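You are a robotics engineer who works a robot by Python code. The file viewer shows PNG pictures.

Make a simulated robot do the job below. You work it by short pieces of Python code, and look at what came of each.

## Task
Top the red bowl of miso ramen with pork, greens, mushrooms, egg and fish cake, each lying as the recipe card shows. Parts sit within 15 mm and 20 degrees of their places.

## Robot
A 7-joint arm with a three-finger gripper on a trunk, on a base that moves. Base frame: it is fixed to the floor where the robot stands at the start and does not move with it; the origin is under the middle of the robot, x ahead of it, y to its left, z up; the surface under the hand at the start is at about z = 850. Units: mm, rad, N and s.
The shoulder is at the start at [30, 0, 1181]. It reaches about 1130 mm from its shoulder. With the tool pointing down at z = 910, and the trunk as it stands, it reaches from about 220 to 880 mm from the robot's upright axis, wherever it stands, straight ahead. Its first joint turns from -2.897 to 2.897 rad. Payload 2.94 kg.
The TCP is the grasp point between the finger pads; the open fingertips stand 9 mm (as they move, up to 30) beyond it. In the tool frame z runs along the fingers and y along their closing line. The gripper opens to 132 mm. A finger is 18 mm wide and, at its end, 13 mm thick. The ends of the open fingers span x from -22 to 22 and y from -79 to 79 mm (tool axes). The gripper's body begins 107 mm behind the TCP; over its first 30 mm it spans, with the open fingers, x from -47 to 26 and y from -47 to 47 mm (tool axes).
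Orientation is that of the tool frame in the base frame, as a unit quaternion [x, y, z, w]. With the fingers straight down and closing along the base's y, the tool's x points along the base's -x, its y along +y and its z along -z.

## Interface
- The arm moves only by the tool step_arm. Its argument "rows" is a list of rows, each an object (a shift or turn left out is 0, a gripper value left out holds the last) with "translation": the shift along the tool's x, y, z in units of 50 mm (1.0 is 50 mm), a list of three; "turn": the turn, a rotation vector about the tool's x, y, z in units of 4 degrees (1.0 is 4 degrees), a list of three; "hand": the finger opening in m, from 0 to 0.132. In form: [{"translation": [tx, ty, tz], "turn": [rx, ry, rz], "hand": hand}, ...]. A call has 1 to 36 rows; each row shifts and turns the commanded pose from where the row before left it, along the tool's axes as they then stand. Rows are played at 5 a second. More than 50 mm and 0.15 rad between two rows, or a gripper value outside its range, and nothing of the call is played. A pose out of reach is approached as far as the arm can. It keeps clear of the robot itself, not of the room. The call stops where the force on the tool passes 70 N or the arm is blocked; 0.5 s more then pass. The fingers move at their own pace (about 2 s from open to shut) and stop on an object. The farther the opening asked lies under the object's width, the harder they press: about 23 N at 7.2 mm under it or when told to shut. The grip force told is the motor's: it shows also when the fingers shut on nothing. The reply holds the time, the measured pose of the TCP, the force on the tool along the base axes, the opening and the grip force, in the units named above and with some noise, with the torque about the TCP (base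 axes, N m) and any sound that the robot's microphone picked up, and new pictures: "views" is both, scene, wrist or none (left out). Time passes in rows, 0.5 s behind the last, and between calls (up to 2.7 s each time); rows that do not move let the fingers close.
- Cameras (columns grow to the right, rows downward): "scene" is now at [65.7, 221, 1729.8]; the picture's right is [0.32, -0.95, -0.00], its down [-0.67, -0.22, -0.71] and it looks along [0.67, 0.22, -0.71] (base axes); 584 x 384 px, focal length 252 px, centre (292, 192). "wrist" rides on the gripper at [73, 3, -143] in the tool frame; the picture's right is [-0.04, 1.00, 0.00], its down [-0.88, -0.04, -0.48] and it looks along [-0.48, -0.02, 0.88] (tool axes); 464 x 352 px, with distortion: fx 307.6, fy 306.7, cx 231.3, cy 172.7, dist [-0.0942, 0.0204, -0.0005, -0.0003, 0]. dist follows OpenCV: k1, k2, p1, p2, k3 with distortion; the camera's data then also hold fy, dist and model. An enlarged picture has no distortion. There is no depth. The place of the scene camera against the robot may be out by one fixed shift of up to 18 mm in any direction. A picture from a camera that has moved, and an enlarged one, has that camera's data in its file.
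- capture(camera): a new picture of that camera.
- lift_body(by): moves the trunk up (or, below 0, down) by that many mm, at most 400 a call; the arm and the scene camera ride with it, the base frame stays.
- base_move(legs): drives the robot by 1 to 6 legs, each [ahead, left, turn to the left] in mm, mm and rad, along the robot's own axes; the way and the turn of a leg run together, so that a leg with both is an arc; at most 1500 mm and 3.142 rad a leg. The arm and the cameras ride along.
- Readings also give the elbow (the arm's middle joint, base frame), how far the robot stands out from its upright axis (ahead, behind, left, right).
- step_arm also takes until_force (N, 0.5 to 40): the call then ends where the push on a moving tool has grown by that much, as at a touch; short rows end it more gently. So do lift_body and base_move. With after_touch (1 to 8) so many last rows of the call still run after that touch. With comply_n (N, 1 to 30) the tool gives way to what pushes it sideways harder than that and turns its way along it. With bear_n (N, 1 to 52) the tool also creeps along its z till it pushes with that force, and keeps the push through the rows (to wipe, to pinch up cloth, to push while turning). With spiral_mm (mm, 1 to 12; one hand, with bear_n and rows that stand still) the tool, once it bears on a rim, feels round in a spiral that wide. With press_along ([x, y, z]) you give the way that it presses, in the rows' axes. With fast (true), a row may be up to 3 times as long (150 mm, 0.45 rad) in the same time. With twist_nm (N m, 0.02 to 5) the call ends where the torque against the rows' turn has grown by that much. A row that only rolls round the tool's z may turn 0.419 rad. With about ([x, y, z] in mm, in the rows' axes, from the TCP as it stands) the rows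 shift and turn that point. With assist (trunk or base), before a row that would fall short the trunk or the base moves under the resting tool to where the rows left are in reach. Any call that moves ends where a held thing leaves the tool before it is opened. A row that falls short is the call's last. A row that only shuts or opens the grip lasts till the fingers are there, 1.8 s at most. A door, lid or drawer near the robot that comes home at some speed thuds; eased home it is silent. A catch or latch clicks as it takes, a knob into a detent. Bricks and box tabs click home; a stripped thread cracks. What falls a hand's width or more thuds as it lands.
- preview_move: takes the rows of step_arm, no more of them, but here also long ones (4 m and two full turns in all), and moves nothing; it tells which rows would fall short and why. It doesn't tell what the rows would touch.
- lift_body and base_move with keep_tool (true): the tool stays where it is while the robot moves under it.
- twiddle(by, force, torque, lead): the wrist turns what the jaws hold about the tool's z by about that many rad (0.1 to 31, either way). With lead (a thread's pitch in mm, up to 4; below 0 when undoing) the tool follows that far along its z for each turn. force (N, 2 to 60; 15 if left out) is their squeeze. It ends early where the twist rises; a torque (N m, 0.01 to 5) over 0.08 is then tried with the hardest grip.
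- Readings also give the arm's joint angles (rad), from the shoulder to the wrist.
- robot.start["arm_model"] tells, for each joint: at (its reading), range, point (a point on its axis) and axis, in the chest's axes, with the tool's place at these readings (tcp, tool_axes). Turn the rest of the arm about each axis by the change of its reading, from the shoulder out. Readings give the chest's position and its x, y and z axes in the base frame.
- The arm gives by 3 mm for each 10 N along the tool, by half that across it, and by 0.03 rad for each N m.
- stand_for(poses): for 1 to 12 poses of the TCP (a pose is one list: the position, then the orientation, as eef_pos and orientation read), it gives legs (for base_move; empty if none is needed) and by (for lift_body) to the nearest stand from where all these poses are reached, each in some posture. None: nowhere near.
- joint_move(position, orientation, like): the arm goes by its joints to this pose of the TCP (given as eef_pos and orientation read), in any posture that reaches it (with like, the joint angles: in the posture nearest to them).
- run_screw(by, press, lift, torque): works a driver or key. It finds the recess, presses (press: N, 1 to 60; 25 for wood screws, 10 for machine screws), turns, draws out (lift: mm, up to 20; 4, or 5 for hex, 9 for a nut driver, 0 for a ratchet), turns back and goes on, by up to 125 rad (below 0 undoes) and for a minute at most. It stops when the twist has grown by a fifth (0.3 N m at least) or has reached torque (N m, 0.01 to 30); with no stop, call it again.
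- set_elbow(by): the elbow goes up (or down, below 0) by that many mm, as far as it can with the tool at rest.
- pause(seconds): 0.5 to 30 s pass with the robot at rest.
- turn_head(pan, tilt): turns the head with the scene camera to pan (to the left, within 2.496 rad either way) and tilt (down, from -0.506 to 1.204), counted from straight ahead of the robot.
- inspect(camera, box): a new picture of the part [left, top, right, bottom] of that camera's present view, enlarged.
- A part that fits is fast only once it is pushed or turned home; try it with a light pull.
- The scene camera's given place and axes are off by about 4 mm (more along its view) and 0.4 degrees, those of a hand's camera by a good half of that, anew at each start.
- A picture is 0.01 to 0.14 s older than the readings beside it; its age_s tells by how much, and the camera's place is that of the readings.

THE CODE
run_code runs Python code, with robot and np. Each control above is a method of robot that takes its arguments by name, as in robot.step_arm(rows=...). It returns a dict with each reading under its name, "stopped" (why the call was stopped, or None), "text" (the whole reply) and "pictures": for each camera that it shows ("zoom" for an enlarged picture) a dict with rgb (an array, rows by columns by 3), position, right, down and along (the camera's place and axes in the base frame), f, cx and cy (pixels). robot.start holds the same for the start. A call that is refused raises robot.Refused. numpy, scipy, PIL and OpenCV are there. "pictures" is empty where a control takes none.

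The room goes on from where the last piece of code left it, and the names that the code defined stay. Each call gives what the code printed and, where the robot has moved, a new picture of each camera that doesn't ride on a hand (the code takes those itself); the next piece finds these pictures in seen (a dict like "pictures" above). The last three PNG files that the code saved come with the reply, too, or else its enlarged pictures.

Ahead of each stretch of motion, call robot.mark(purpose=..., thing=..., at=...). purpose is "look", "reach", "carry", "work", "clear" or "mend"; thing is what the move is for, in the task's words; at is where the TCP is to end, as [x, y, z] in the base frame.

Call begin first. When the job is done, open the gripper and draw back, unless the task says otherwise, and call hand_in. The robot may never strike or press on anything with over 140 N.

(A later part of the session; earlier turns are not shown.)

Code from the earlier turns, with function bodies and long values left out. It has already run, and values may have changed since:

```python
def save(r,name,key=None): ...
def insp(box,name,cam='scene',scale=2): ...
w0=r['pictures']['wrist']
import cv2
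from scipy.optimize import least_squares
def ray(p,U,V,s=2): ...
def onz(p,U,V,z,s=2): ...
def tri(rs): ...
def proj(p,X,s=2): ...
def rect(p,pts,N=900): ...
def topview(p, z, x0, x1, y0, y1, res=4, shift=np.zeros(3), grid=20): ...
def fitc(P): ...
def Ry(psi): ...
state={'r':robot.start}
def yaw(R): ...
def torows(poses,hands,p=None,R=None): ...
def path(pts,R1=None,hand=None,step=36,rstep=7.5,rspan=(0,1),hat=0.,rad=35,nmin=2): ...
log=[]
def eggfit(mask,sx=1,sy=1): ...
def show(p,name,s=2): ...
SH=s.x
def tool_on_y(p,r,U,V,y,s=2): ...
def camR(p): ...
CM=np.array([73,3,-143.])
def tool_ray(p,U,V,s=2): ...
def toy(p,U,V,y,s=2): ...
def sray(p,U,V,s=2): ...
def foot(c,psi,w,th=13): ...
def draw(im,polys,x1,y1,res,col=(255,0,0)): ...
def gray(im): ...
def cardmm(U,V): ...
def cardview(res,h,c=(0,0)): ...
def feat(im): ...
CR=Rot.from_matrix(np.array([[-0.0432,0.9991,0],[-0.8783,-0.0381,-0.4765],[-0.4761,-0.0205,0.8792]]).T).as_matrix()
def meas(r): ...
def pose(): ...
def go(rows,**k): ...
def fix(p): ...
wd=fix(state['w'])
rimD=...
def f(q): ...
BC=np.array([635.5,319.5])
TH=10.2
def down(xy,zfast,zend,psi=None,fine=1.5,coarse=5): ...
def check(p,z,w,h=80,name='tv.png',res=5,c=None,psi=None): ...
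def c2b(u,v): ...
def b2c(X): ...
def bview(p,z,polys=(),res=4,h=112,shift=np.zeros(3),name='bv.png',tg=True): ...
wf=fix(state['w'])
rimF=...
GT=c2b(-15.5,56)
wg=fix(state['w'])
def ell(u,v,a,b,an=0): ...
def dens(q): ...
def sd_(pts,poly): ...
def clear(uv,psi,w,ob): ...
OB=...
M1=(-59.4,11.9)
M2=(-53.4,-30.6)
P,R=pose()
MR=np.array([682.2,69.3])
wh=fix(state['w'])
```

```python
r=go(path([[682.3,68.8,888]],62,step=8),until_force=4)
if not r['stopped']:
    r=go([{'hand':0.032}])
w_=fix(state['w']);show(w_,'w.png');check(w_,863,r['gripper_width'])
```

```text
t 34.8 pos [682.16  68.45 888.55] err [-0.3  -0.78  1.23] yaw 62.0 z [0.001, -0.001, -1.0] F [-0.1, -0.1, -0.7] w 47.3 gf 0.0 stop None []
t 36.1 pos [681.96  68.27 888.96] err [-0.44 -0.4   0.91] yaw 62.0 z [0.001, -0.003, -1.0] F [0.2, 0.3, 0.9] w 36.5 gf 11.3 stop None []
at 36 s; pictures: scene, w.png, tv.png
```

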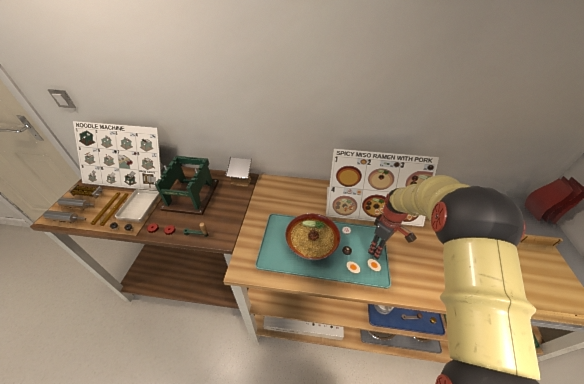

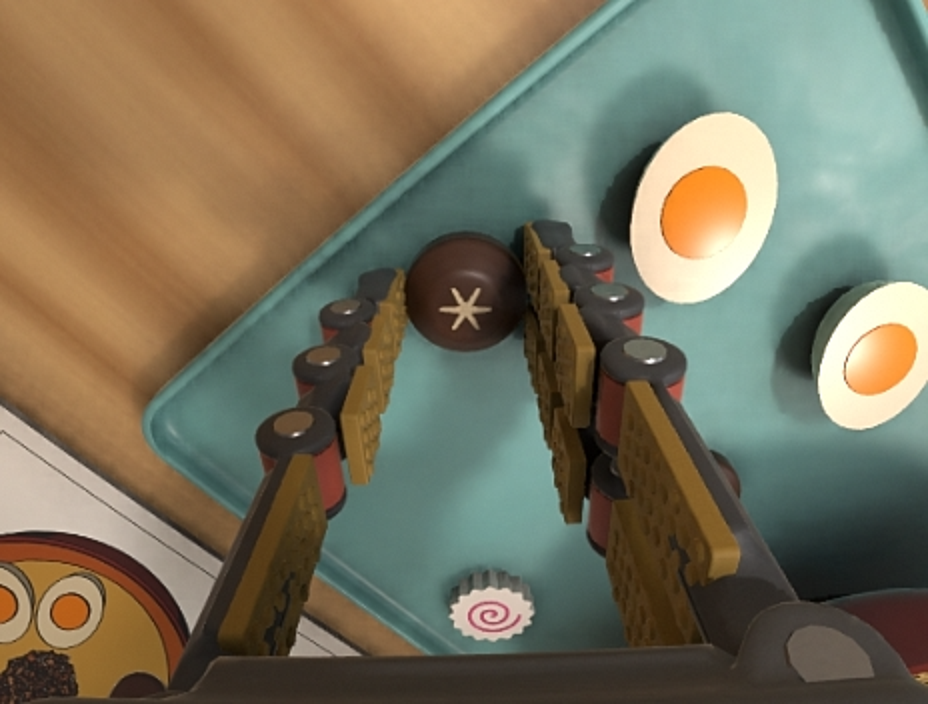

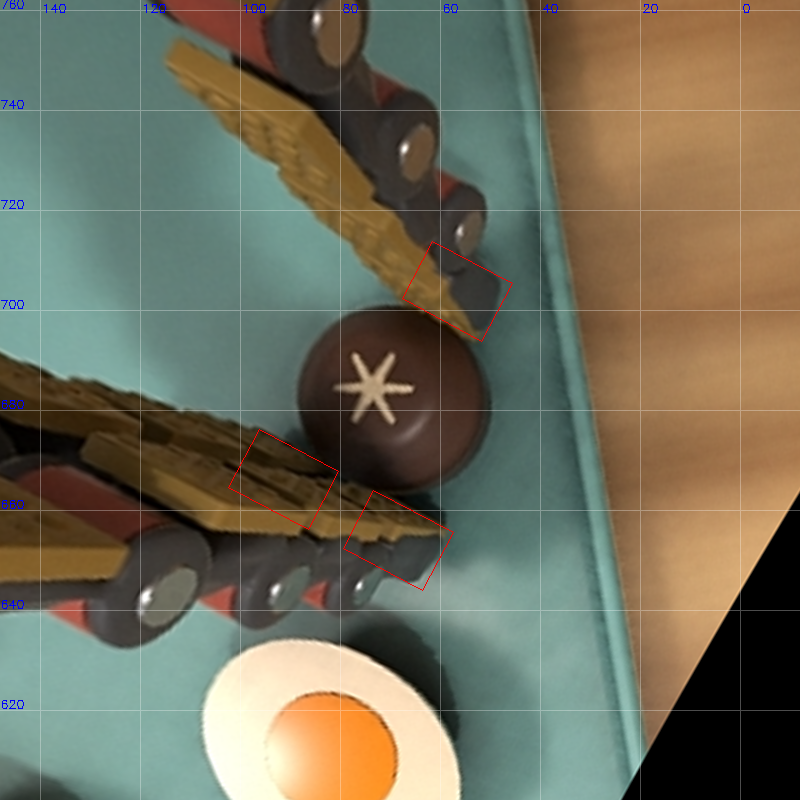

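```python
T=c2b(-59,12.3);P,R=pose()
robot.mark(purpose='carry',thing='mushroom',at=[*T,944])
go(path([[P[0],P[1],1000],[*T,1005],[*T,968]],115,rspan=(.15,.9),rad=45))
w_=fix(state['w']);show(w_,'w.png');bview(w_,915,foot(T,115,43))
```

```text
t 39.3 pos [637.18 379.36 967.45] err [ 0.04 -0.86 -1.23] yaw 115.0 z [-0.001, 0.002, -1.0] F [0.1, 0.7, -0.1] w 36.5 gf 11.2 stop None []
at 39 s; pictures: scene, w.png, bv.png
```

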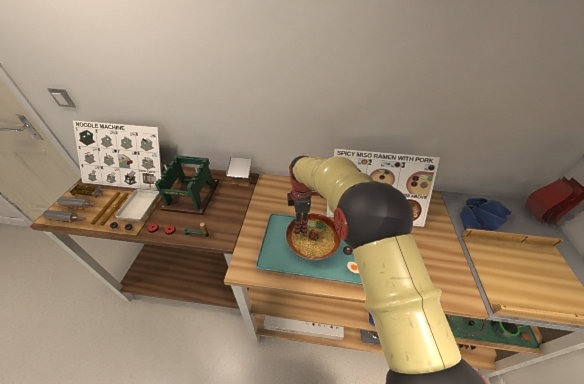

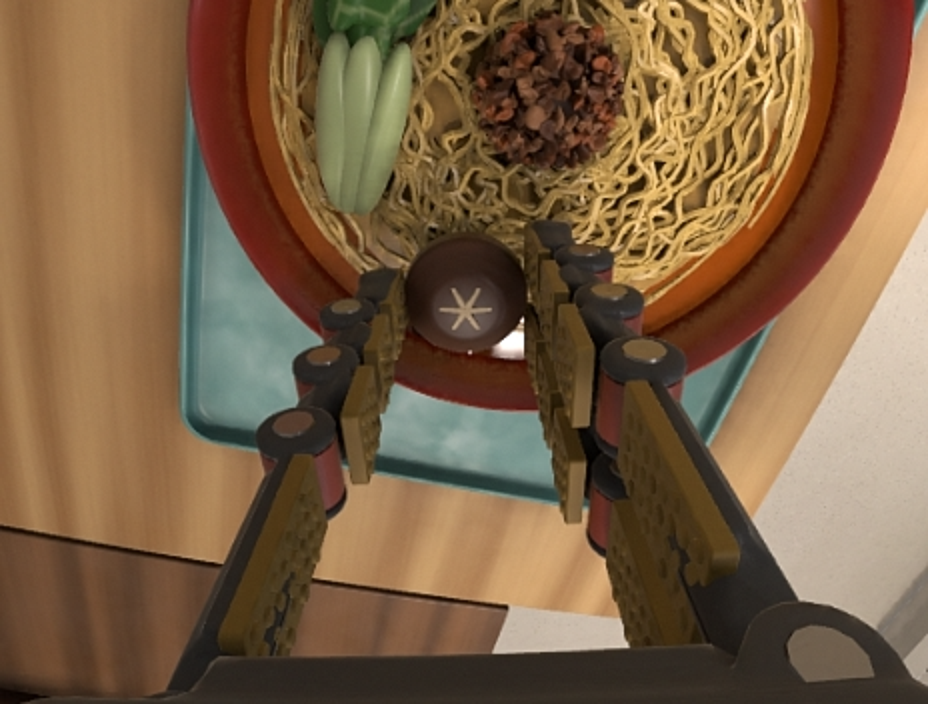

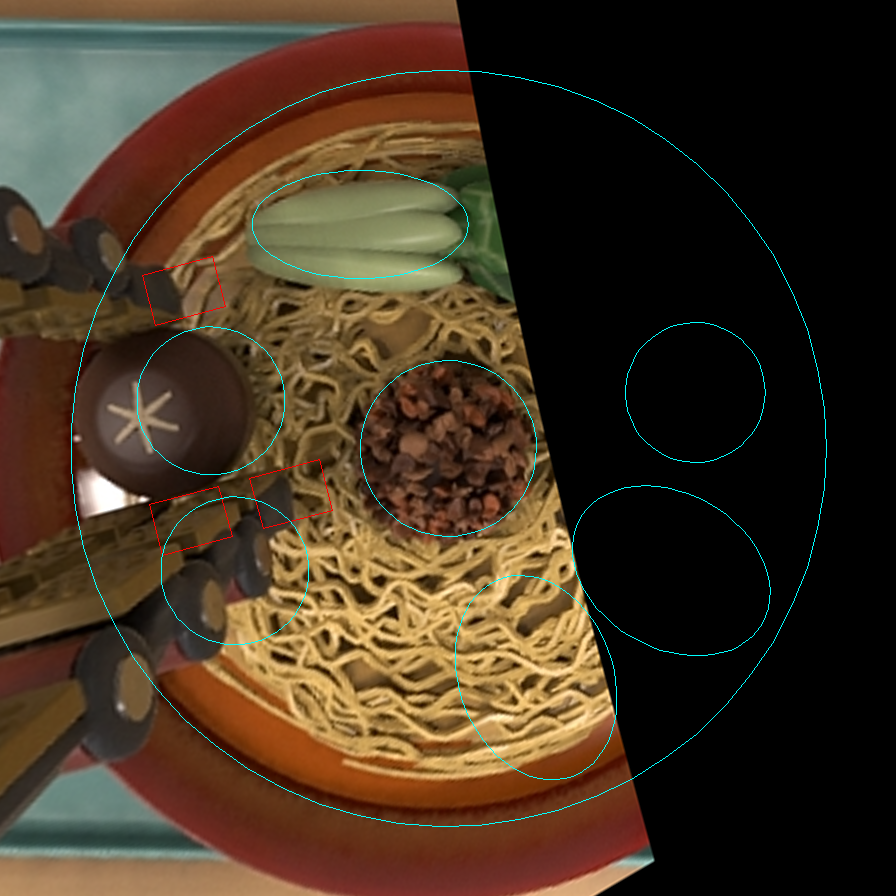

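```python
r=go(down(T,948,936,115),until_force=2)
P,R=pose();ML=np.array([651.3,179.5])
if r['stopped'] and P[2]<948:
    robot.mark(purpose='clear',thing='mushroom',at=[P[0],P[1],1000])
    go([{'hand':0.044}])
    robot.mark(purpose='reach',thing='mushroom',at=[*ML,888])
    go(path([[P[0],P[1],1000],[ML[0],ML[1]-3,1000],[ML[0],ML[1]-1,966]],103,hand=48,hat=.3,rspan=(.2,.85),rad=35))
    w_=fix(state['w']);show(w_,'w.png');check(w_,863,48);check(w_,926,56,name='tv2.png')
```

```text
t 41.4 pos [636.49 381.26 944.07] err [-0.67  1.52  8.07] yaw 115.0 z [0.0, -0.004, -1.0] F [0.3, 0.0, 0.8] w 36.5 gf 11.1 stop stopped in row 8: the force on the tool changed by as much as was asked; the commanded pose now lies on the row's line, as far along as the tool got []
t 42.1 pos [636.48 380.92 944.32] err [-0.02 -0.75  0.56] yaw 114.9 z [0.0, -0.004, -1.0] F [-0.3, -0.6, -0.1] w 43.9 gf 0.0 stop None []
t 44.6 pos [651.76 178.94 966.11] err [1.03 0.98 0.24] yaw 103.0 z [0.0, 0.002, -1.0] F [0.0, -0.3, -0.2] w 47.9 gf 0.1 stop None []
at 45 s; pictures: scene, w.png, tv.png, tv2.png
```

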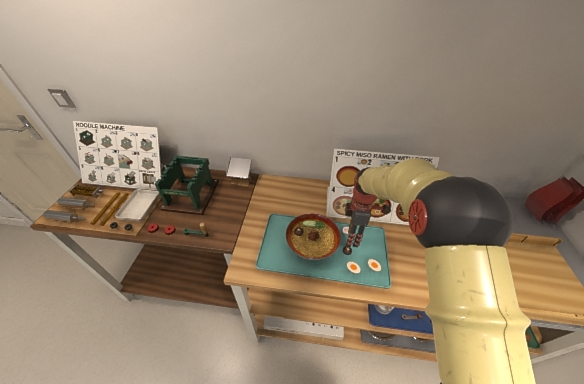

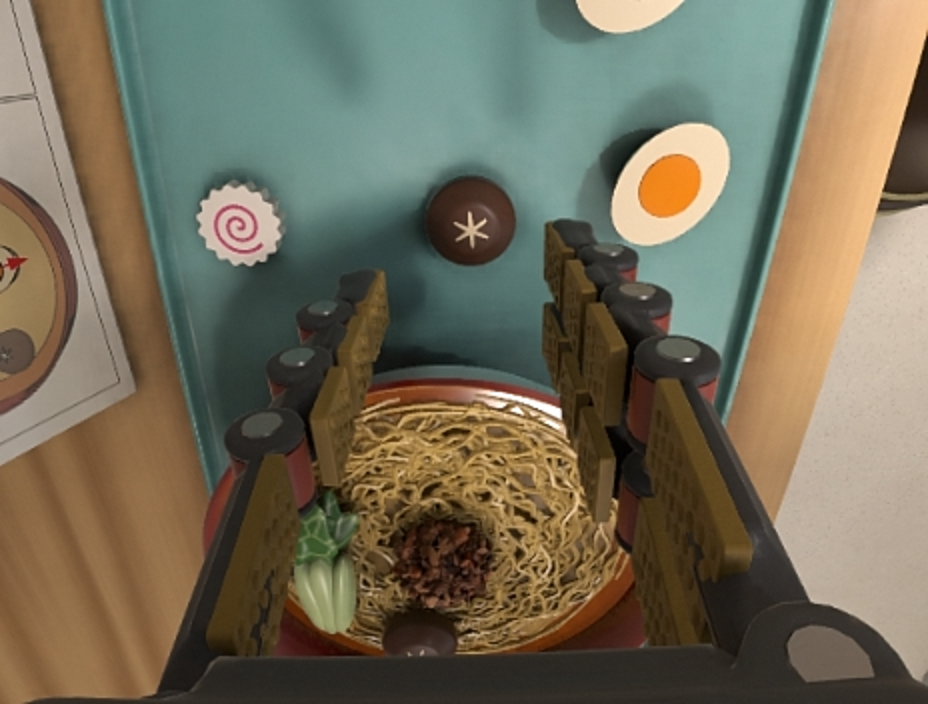

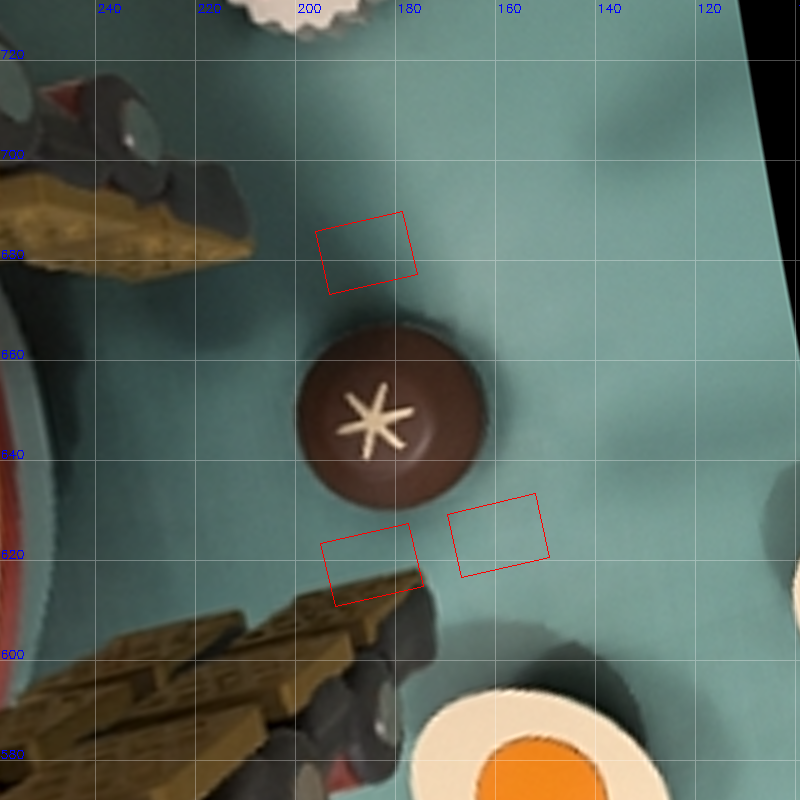

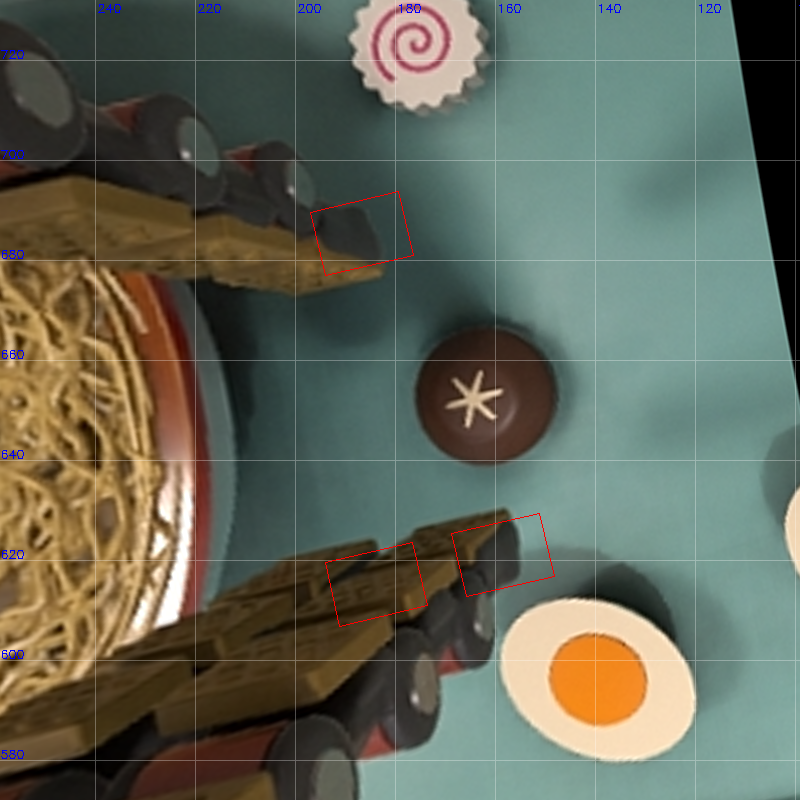

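```python
r=go(path([[649.7,180.3,920],[649.7,180.3,888.7]],104,step=18))
w_=fix(state['w']);check(w_,863,r['gripper_width'],name='tv2.png')
if not r['stopped'] and abs(r['force'][2])<3:
    r=go([{'hand':0.032}])
w_=fix(state['w']);show(w_,'w.png');check(w_,863,r['gripper_width'])
```

```text
t 46.2 pos [650.16 179.99 888.47] err [ 1.02 -0.69 -0.5 ] yaw 103.8 z [-0.0, 0.001, -1.0] F [-0.1, -0.3, -0.1] w 47.5 gf 0.1 stop None []
t 47.4 pos [650.5  180.18 888.49] err [0.76 0.43 0.03] yaw 103.9 z [-0.002, 0.0, -1.0] F [1.0, -0.7, -0.1] w 36.6 gf 13.0 stop None []
at 47 s; pictures: scene, tv2.png, w.png, tv.png
```

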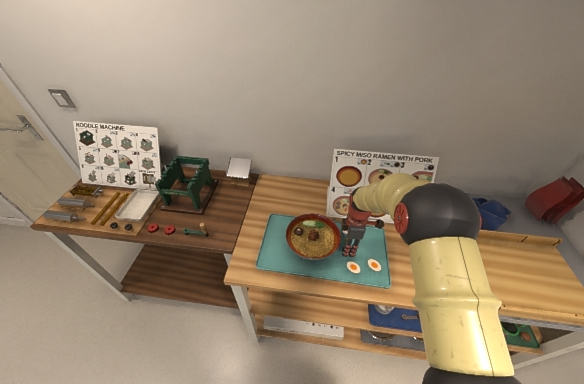

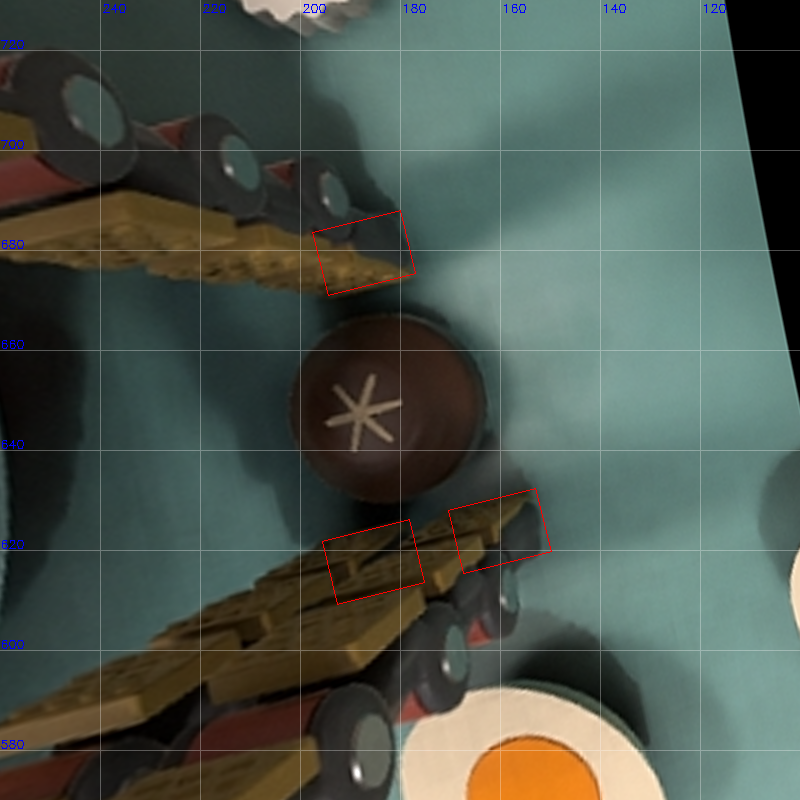

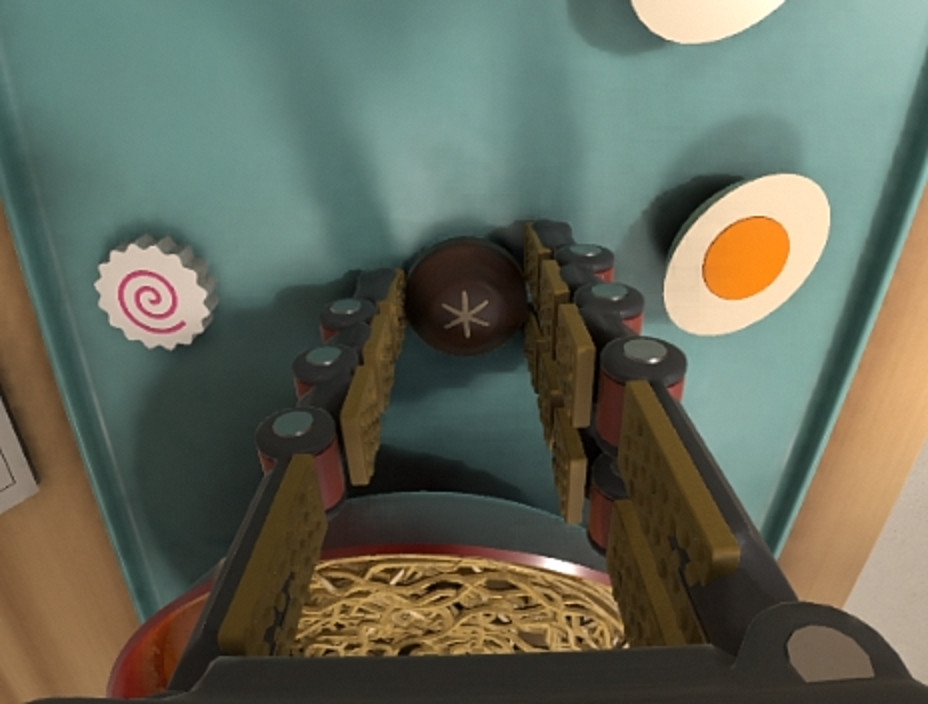

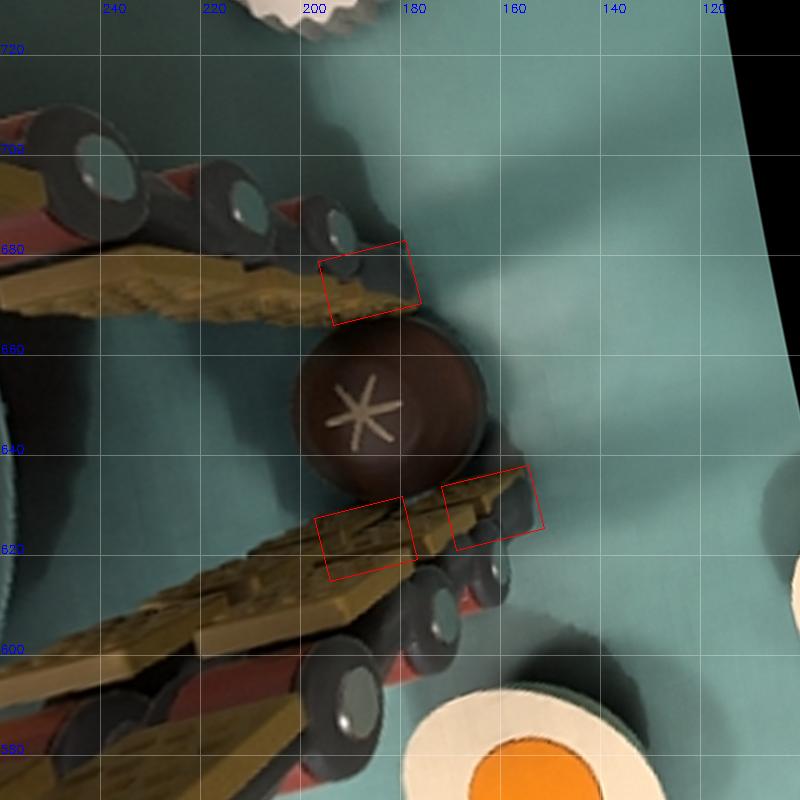

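```python
T=c2b(-53.0,-30.6);P,R=pose()
robot.mark(purpose='carry',thing='mushroom',at=[*T,944])
rows=path([[P[0],P[1],1000],[*T,1002],[*T,972]],164,rspan=(.25,.92),rad=35)
print(robot.preview_move(rows=rows)['text'])
go(rows)
w_=fix(state['w']);show(w_,'w.png');bview(w_,917,foot(T,164,43))
```

```text
every row is in reach
t 50.5 pos [595.57 365.63 971.94] err [-0.95 -1.36 -0.13] yaw 164.0 z [0.001, 0.001, -1.0] F [-1.0, 0.1, 0.6] w 36.6 gf 13.4 stop None []
at 50 s; pictures: scene, w.png, bv.png
```

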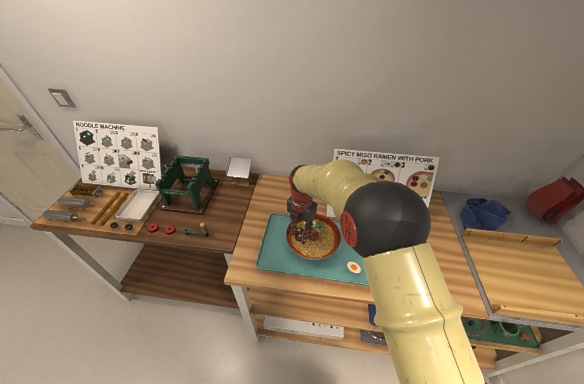

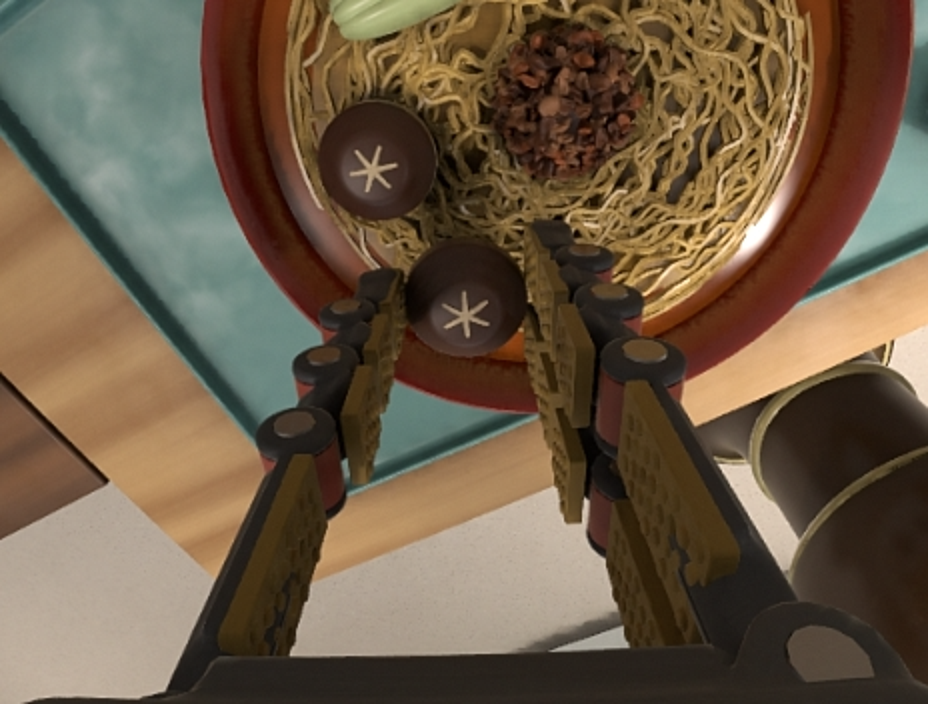

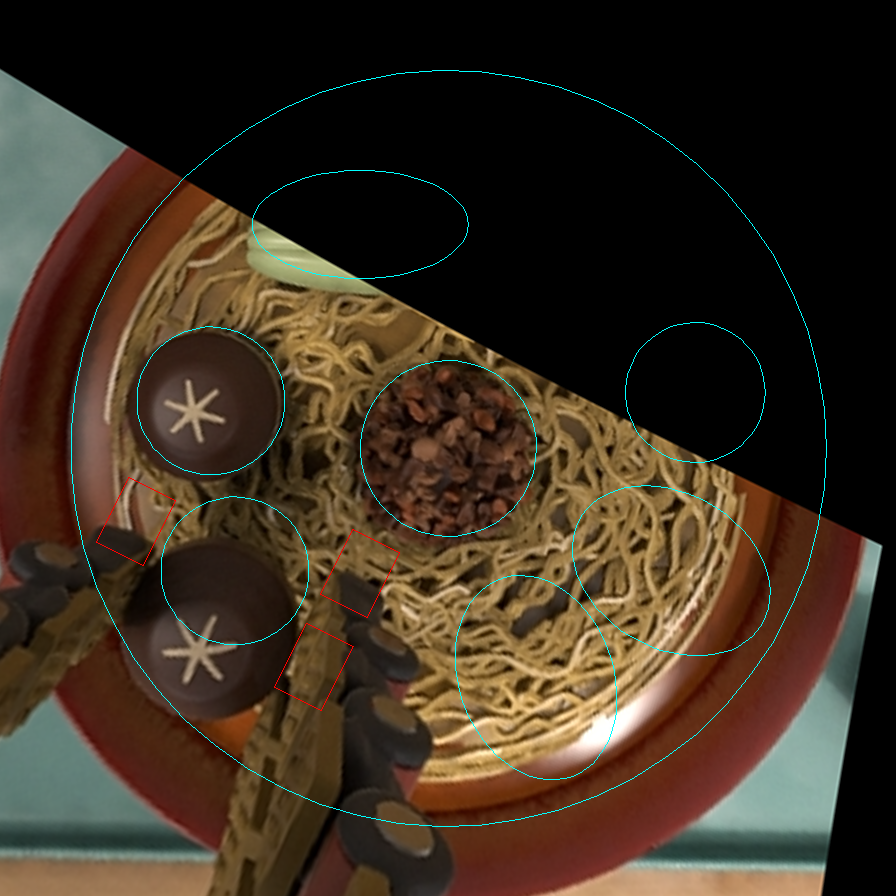

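```python
T=c2b(-52.5,-30.8)
r=go(down(T,947,936,164),until_force=2)
show(state['w'],'w.png')
E1=np.array([21.9,-57.3]);E2=np.array([55.7,-30.6]);FI=np.array([61.7,14])
from scipy.optimize import minimize
def eclear(q,off,w=43.5):
    e1=E1+q[:2];e2=E2+q[2:4];a1=-70+q[4];a2=-30+q[5]
    tc=e1+off*np.array([np.cos(np.radians(a1)),np.sin(np.radians(a1))])
    pts=np.concatenate([dens(b2c(x)) for x in foot(c2b(*tc),a1+TH+90,w,12.5)])
    return sd_(pts,ell(*e2,26.3,19.3,a2)),98-np.linalg.norm(pts,axis=1).max()
for off in (0,3):
  for d in (5,6,7,8):
    for da in (0,-5,5):
        n=np.array([np.cos(np.radians(33)),np.sin(np.radians(33))])
        print(off,d,da,np.array(eclear(np.r_[-d*n,d*n,da,0],off)),np.array(eclear(np.r_[-d*n,d*n,0,da],off)))
```

```text
t 52.9 pos [595.42 365.48 945.04] err [-0.47 -0.23  9.04] yaw 164.0 z [0.001, 0.002, -1.0] F [-0.3, -0.5, 0.5] w 36.6 gf 13.1 stop stopped in row 10: the force on the tool changed by as much as was asked; the commanded pose now lies on the row's line, as far along as the tool got []
0 5 0 [-1.94  5.33] [-1.94  5.33]
0 5 -5 [-0.84  7.34] [-1.76  5.33]
0 5 5 [-2.54  3.48] [-2.21  5.33]
0 6 0 [-0.04  4.72] [-0.04  4.72]
0 6 -5 [1.02 6.71] [0.16 4.72]
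0 6 5 [-0.58  2.89] [-0.31  4.72]
0 7 0 [1.87 4.1 ] [1.87 4.1 ]
0 7 -5 [2.88 6.07] [2.11 4.1 ]
0 7 5 [1.39 2.3 ] [1.58 4.1 ]
0 8 0 [3.8  3.48] [3.8  3.48]
0 8 -5 [4.75 5.42] [4.06 3.48]
0 8 5 [3.36 1.71] [3.47 3.48]
3 5 0 [-0.31  2.59] [-0.31  2.59]
3 5 -5 [1.19 4.54] [-0.22  2.59]
3 5 5 [-1.36  0.8 ] [-0.48  2.59]
3 6 0 [1.55 1.99] [1.55 1.99]
3 6 -5 [3.   3.91] [1.65 1.99]
3 6 5 [0.54 0.23] [1.36 1.99]
3 7 0 [3.41 1.38] [3.41 1.38]
3 7 -5 [4.81 3.28] [3.56 1.38]
3 7 5 [ 2.46 -0.35] [3.21 1.38]
3 8 0 [5.3  0.77] [5.3  0.77]
3 8 -5 [6.65 2.64] [5.47 0.77]
3 8 5 [ 4.4  -0.93] [5.06 0.77]
at 53 s; pictures: scene, w.png
```

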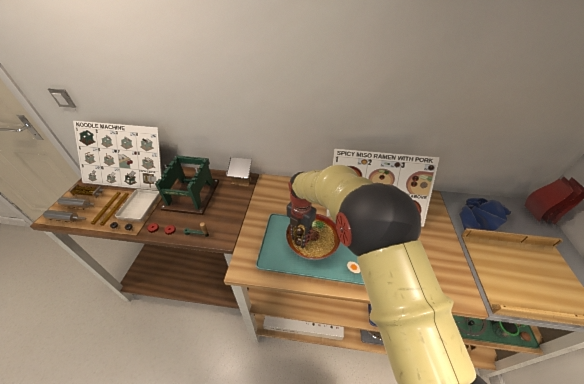

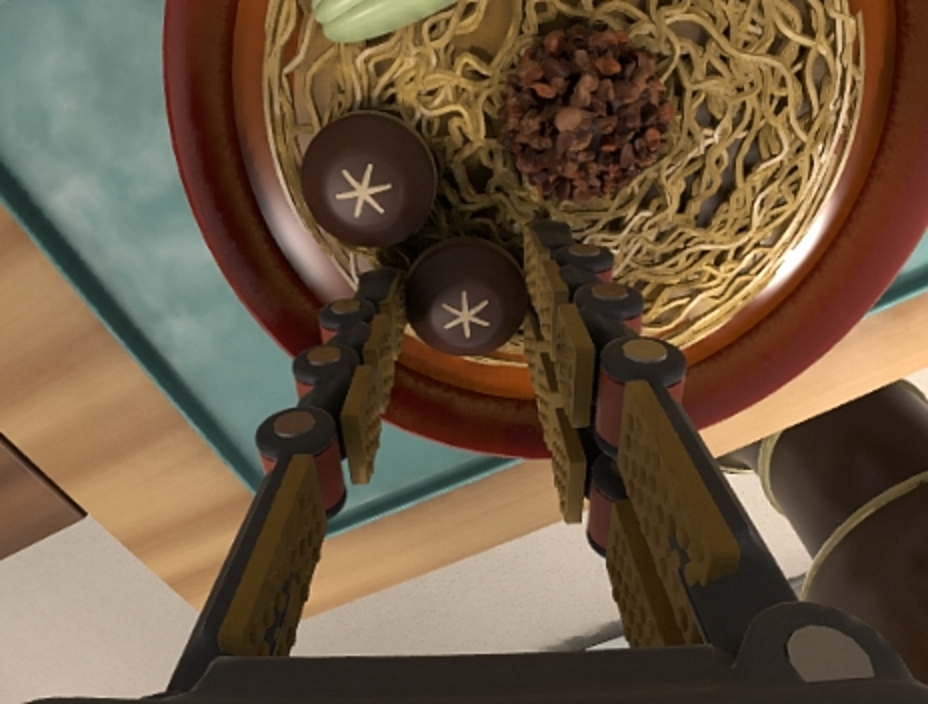

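```python
OB2={**OB,'e2':ell(60.2,-26.8,26.3,19.3,-30)}
for uv in [(61.7,15.5),(60,17),(62,18)]:
    print(uv,[(ps,min(clear(uv,ps,39.5,OB2).values())) for ps in range(-160,200,10) if min(clear(uv,ps,39.5,OB2).values())>-2])
P,R=pose();EL=np.array([577.5,148])
robot.mark(purpose='clear',thing='mushroom',at=[P[0],P[1],1000])
go([{'hand':0.043}])
robot.mark(purpose='reach',thing='egg',at=[*EL,893])
go(path([[P[0],P[1],1005],[*EL,1000],[*EL,922]],64,hand=52,hat=.25,rspan=(.14,.9),rstep=8.3,rad=35))
w_=fix(state['w']);show(w_,'w.png');check(w_,875,52)
sd=insp([270,207,360,267],'sd.png')
def eggin(p,z,c,h=45):
    g=topview(p,z,c[0]-h,c[0]+h,c[1]-h,c[1]+h,6,grid=0).astype(int)
    qs=eggfit((g[...,0]>175)&(g[...,0]>g[...,1]+3),1/6,1/6)
    out=[(c[0]+h+q[1],c[1]+h-q[0],(np.degrees(q[2])-90)%180) for q in qs];print('egg',np.array(out));return out
eggin(w_,875,EL)
```

```text
(61.7, 15.5) [(-160, -1.4), (-150, -1.7), (-40, -0.7), (-30, 0.4), (-20, -1.4)]
(60, 17) [(-160, -0.5), (-150, -0.1), (-140, -1.9), (-40, -0.7), (-30, -1.7), (20, -0.5)]
(62, 18) [(-40, 0.4), (-30, -0.9), (20, -0.4)]
t 53.6 pos [595.23 365.38 944.54] err [-0.42 -0.24 -1.11] yaw 164.0 z [0.0, 0.002, -1.0] F [0.5, -0.7, 0.0] w 42.9 gf 0.0 stop None []
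t 57.3 pos [578.42 147.93 922.61] err [ 2.03 -0.16  1.37] yaw 64.0 z [-0.0, 0.0, -1.0] F [-0.6, -0.1, -0.3] w 52.2 gf 0.0 stop None []
c [ 44.86 -43.92] ang -30.0 a 26.4 b 17.2 taper -0.121 rms 1.37
egg [[578.58 148.14  60.01]]
at 57 s; pictures: scene, w.png, tv.png, sd.png
```

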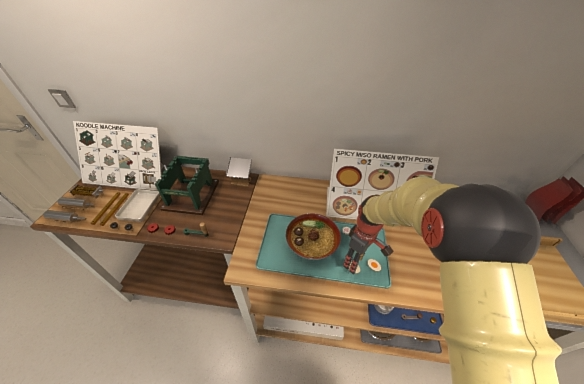

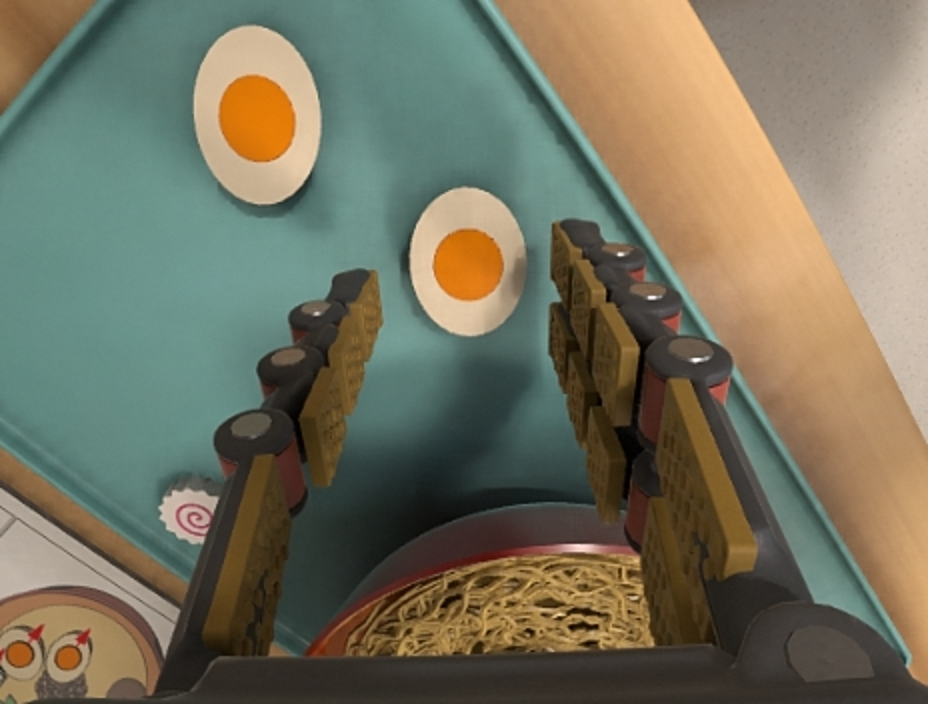

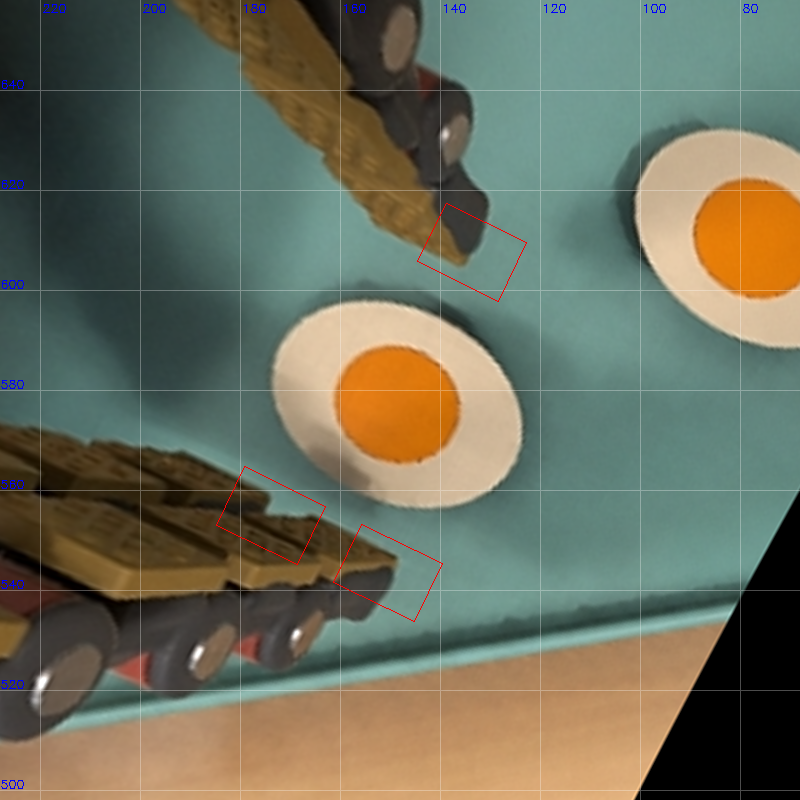

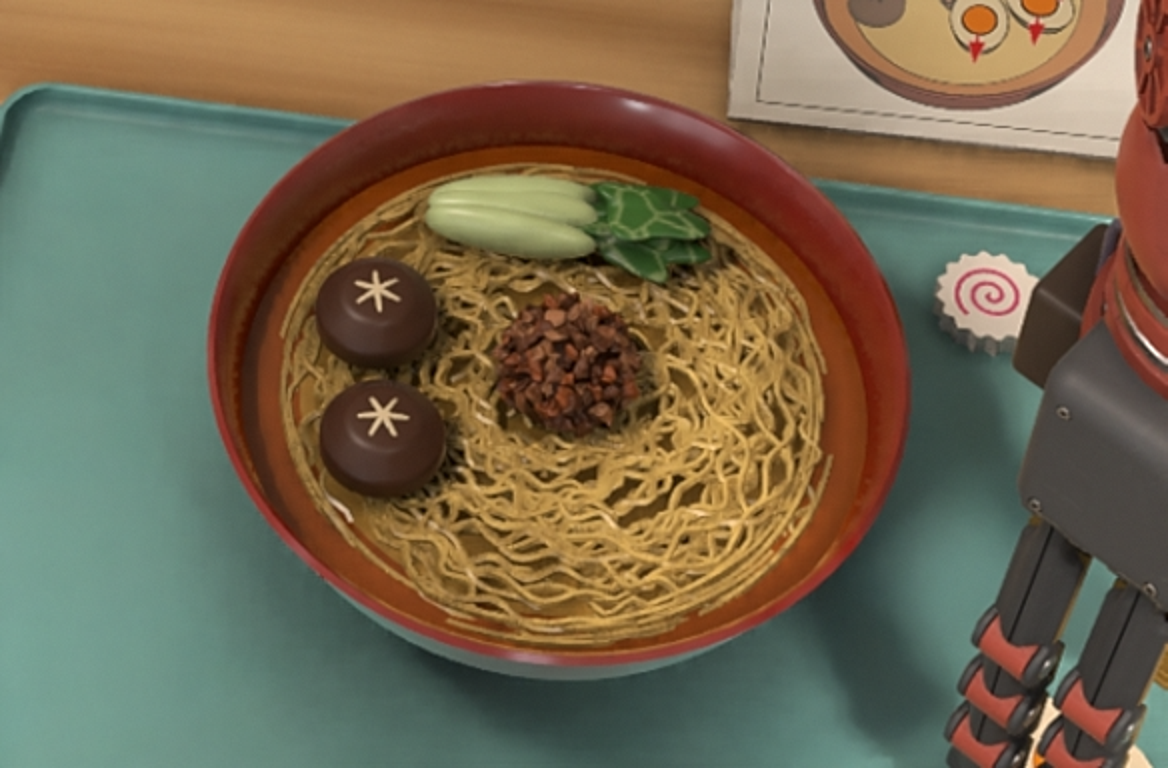

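```python
bview(sd,921,shift=SH+np.array([-2,1.4,0]),name='bv.png')
PORK=ell(0.3,-1,22.5,22.5)
def fing(tc,psi,w): return np.concatenate([dens(b2c(x)) for x in foot(c2b(*tc),psi,w,12.5)])
def dist(pts,o): return sd_(pts,o)
def allclear(q):
    e1=E1+q[:2];e2=E2+q[2:4];a1=-70+q[4];a2=-30+q[5];fi=FI+q[6:8];pf=q[8]
    O2=ell(*e2,26.3,19.3,a2)
    p1=fing(e1+2*np.array([np.cos(np.radians(a1)),np.sin(np.radians(a1))]),a1+TH+90,43)
    pf_=fing(fi,pf,38.5)
    return np.array([dist(p1,O2),100-np.linalg.norm(p1,axis=1).max(),dist(pf_,O2),dist(pf_,PORK),dist(pf_,OB['gr']),98-np.linalg.norm(pf_,axis=1).max(),dist(np.array([fi]),O2)-17.5])
for pf in (22,-32,-155):
  for lim in (6,7.5):
    def cost(q):
        c=allclear(q);d=[np.linalg.norm(q[:2]),np.linalg.norm(q[2:4]),np.linalg.norm(q[6:8])]
        return np.r_[np.maximum(0,4-c),np.maximum(0,np.array(d)-lim)*10,np.array(d)*.1,q[4:6]*.15,max(0,np.linalg.norm(E2+q[2:4])-67)*3]
    s=least_squares(cost,[-6,-2,5,2,-3,0,0.1,2,pf],diff_step=1e-2,max_nfev=60);print(pf,lim,s.x,allclear(s.x))
```

```text
22 6 [ -2.5   -5.46   3.96  -0.25 -14.35  -0.    -5.82  -0.71  18.18] [3.25 9.2  2.3  2.79 2.5  7.91 5.45]
22 7.5 [-3.56 -6.61  4.22  0.23 -9.04 -0.   -6.09  1.37 22.14] [3.02 5.48 2.11 3.27 2.09 7.79 7.01]
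-32 6 [ -2.48  -5.47   2.66   5.38  -4.48  -0.     3.25   1.78 -35.85] [ 3.73  4.76  4.28 13.73  3.97  4.53  3.96]
-32 7.5 [ -5.71  -4.87   4.8    4.2   -1.64   0.     3.     1.15 -33.3 ] [ 3.9   3.97  4.3  11.76  3.96  4.08  3.96]
-155 6 [  -2.47   -5.47    2.98    5.21   -4.54   -0.     -4.52    3.07 -153.08] [ 3.73  4.78  8.88  5.46 15.63  3.94  3.96]
-155 7.5 [  -5.16   -4.89    5.49    4.09   -1.6    -0.     -4.31    2.15 -153.78] [ 3.91  3.97 10.19  5.38 16.28  3.95  3.97]
at 57 s; pictures: bv.png
```

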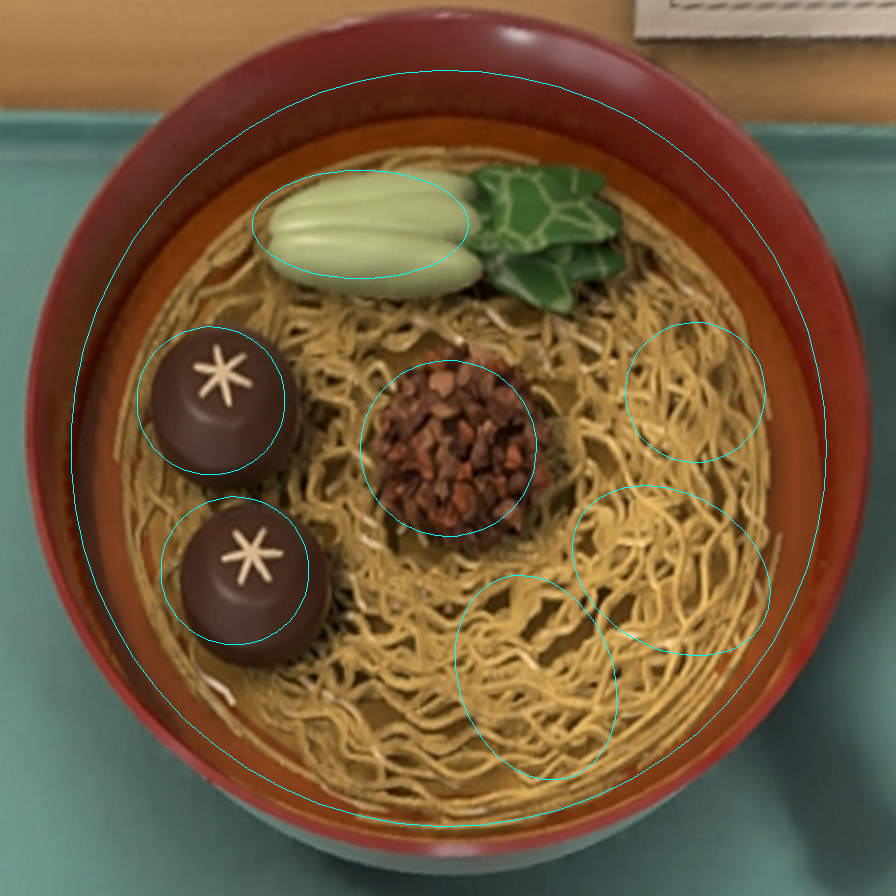

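```python
def camat(t):
    r,P,R=[l for l in log if abs(l[0]['time']-t)<.06][0];q=dict(w0);C=R@CR;q.update(position=P+R@CM,right=C[:,0],down=C[:,1],along=C[:,2]);return q
V=[(wd,rimD),(wf,rimF),(camat(39.3),[(190,2),(188,60),(198,140),(225,215),(265,280),(318,336),(400,382),(470,405),(530,411),(690,381),(770,325),(840,250),(885,165),(908,80),(914,5)]),
(camat(50.5),[(204,2),(201,70),(213,150),(243,230),(290,300),(400,381),(460,403),(530,413),(690,377),(770,328),(840,255),(885,170),(910,80),(914,10)])]
f=lambda q:np.array([np.linalg.norm(onz(p,u,v,q[2])[:2]-q[:2])-q[3] for p,pts in V for u,v in pts])
s=least_squares(f,[635,320,928,105],loss='soft_l1');print(s.x,np.std(s.fun),b2c(s.x))
for p,pts in V:print(fitc([onz(p,u,v,s.x[2]) for u,v in pts]))
BOWL=s.x
```

```text
Traceback (most recent call last):
  File "code38", line 3, in <module>
    V=[(wd,rimD),(wf,rimF),(camat(39.3),[(190,2),(188,60),(198,140),(225,215),(265,280),(318,336),(400,382),(470,405),(530,411),(690,381),(770,325),(840,250),(885,165),(908,80),(914,5)]),
                            ~~~~~^^^^^^
  File "code38", line 2, in camat
    r,P,R=[l for l in log if abs(l[0]['time']-t)<.06][0];q=dict(w0);C=R@CR;q.update(position=P+R@CM,right=C[:,0],down=C[:,1],along=C[:,2]);return q
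                                 ~^^^
KeyError: 0
at 57 s; pictures: none, as the robot has not moved
```

```python
log[:]=[l for l in log if isinstance(l,tuple)]
V=[(wd,rimD),(wf,rimF),(camat(39.3),[(190,2),(188,60),(198,140),(225,215),(265,280),(318,336),(400,382),(470,405),(530,411),(690,381),(770,325),(840,250),(885,165),(908,80),(914,5)]),
(camat(50.5),[(204,2),(201,70),(213,150),(243,230),(290,300),(400,381),(460,403),(530,413),(690,377),(770,328),(840,255),(885,170),(910,80),(914,10)])]
f=lambda q:np.array([np.linalg.norm(onz(p,u,v,q[2])[:2]-q[:2])-q[3] for p,pts in V for u,v in pts])
s=least_squares(f,[635,320,928,105],loss='soft_l1');print(s.x,np.std(s.fun),b2c(s.x))
for p,pts in V:print(fitc([onz(p,u,v,s.x[2]) for u,v in pts]))
BOWL=s.x
```

```text
[633.76 323.12 931.51 101.91] 1.1975274370622184 [-3.87 -1.07]
(array([634.01, 323.06, 101.22]), np.float64(0.5876642094052152))
(array([635.4 , 322.63, 102.69]), np.float64(0.9713431770890876))
(array([633.15, 323.32, 101.22]), np.float64(0.6672866777900588))
(array([632.7 , 323.99, 102.29]), np.float64(0.3147788553172933))
at 57 s; pictures: none, as the robot has not moved
```

```python
old=BC.copy();BC=np.array([634.2,322.8]);dd=b2c(old).astype(np.float32);print(dd)
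PORK=PORK+dd;OB['gr']=OB['gr']+dd
def allclear(q):
    e1=E1+q[:2];e2=E2+q[2:4];a1=-70+q[4];a2=-30+q[5];fi=FI+q[6:8];pf=q[8]
    O2=ell(*e2,26.3,19.3,a2)
    p1=fing(e1+2*np.array([np.cos(np.radians(a1)),np.sin(np.radians(a1))]),a1+TH+90,43)
    pf_=fing(fi,pf,38.5)
    return np.array([dist(p1,O2),98.5-np.linalg.norm(p1,axis=1).max(),dist(pf_,O2),dist(pf_,PORK),dist(pf_,OB['gr']),96-np.linalg.norm(pf_,axis=1).max(),dist(np.array([fi]),O2)-17.5])
for pf in (-32,-155):
  for lim in (6.5,7.5):
    s=least_squares(cost,[-6,-2,5,2,-3,0.5,0.1,2,pf],diff_step=1e-2,max_nfev=60);print(pf,lim,s.x,allclear(s.x))
r=go(path([[577.5,148.3,893.5]],64,step=10))
if not r['stopped'] and abs(r['force'][2])<3:
    r=go([{'hand':0.034}])
w_=fix(state['w']);show(w_,'w.png');check(w_,876,r['gripper_width'])
```

```text
[3.48 0.7 ]
-32 6.5 [ -3.45  -5.51  -2.22   6.11  -6.25   0.27   3.84   0.69 -42.35] [ 3.8   3.88  3.92 13.67  3.86  3.88  3.93]
-32 7.5 [ -5.56  -5.04  -2.28   6.18  -5.63   0.08   3.9    0.74 -42.55] [ 3.82  3.87  3.91 13.84  3.87  3.88  3.94]
-155 6.5 [  -4.87   -4.31    5.16    3.96   -3.91    0.25   -4.8     4.36 -151.73] [ 3.61  3.98 11.69  2.07 14.42  1.81  6.32]
-155 7.5 [  -5.93   -3.64    5.88    4.29   -2.33    0.11   -4.51    3.48 -152.65] [ 3.91  3.93 11.07  2.06 15.03  1.8   5.08]
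t 58.5 pos [577.87 148.15 892.82] err [ 0.83 -0.33 -1.51] yaw 64.0 z [-0.0, 0.0, -1.0] F [-1.5, 0.0, -0.2] w 52.2 gf 0.1 stop None []
t 60.0 pos [578.33 148.37 892.97] err [1.01 0.5  0.33] yaw 64.0 z [-0.001, -0.001, -1.0] F [0.3, 0.2, 0.7] w 38.0 gf 8.3 stop None []
at 60 s; pictures: scene, w.png, tv.png
```

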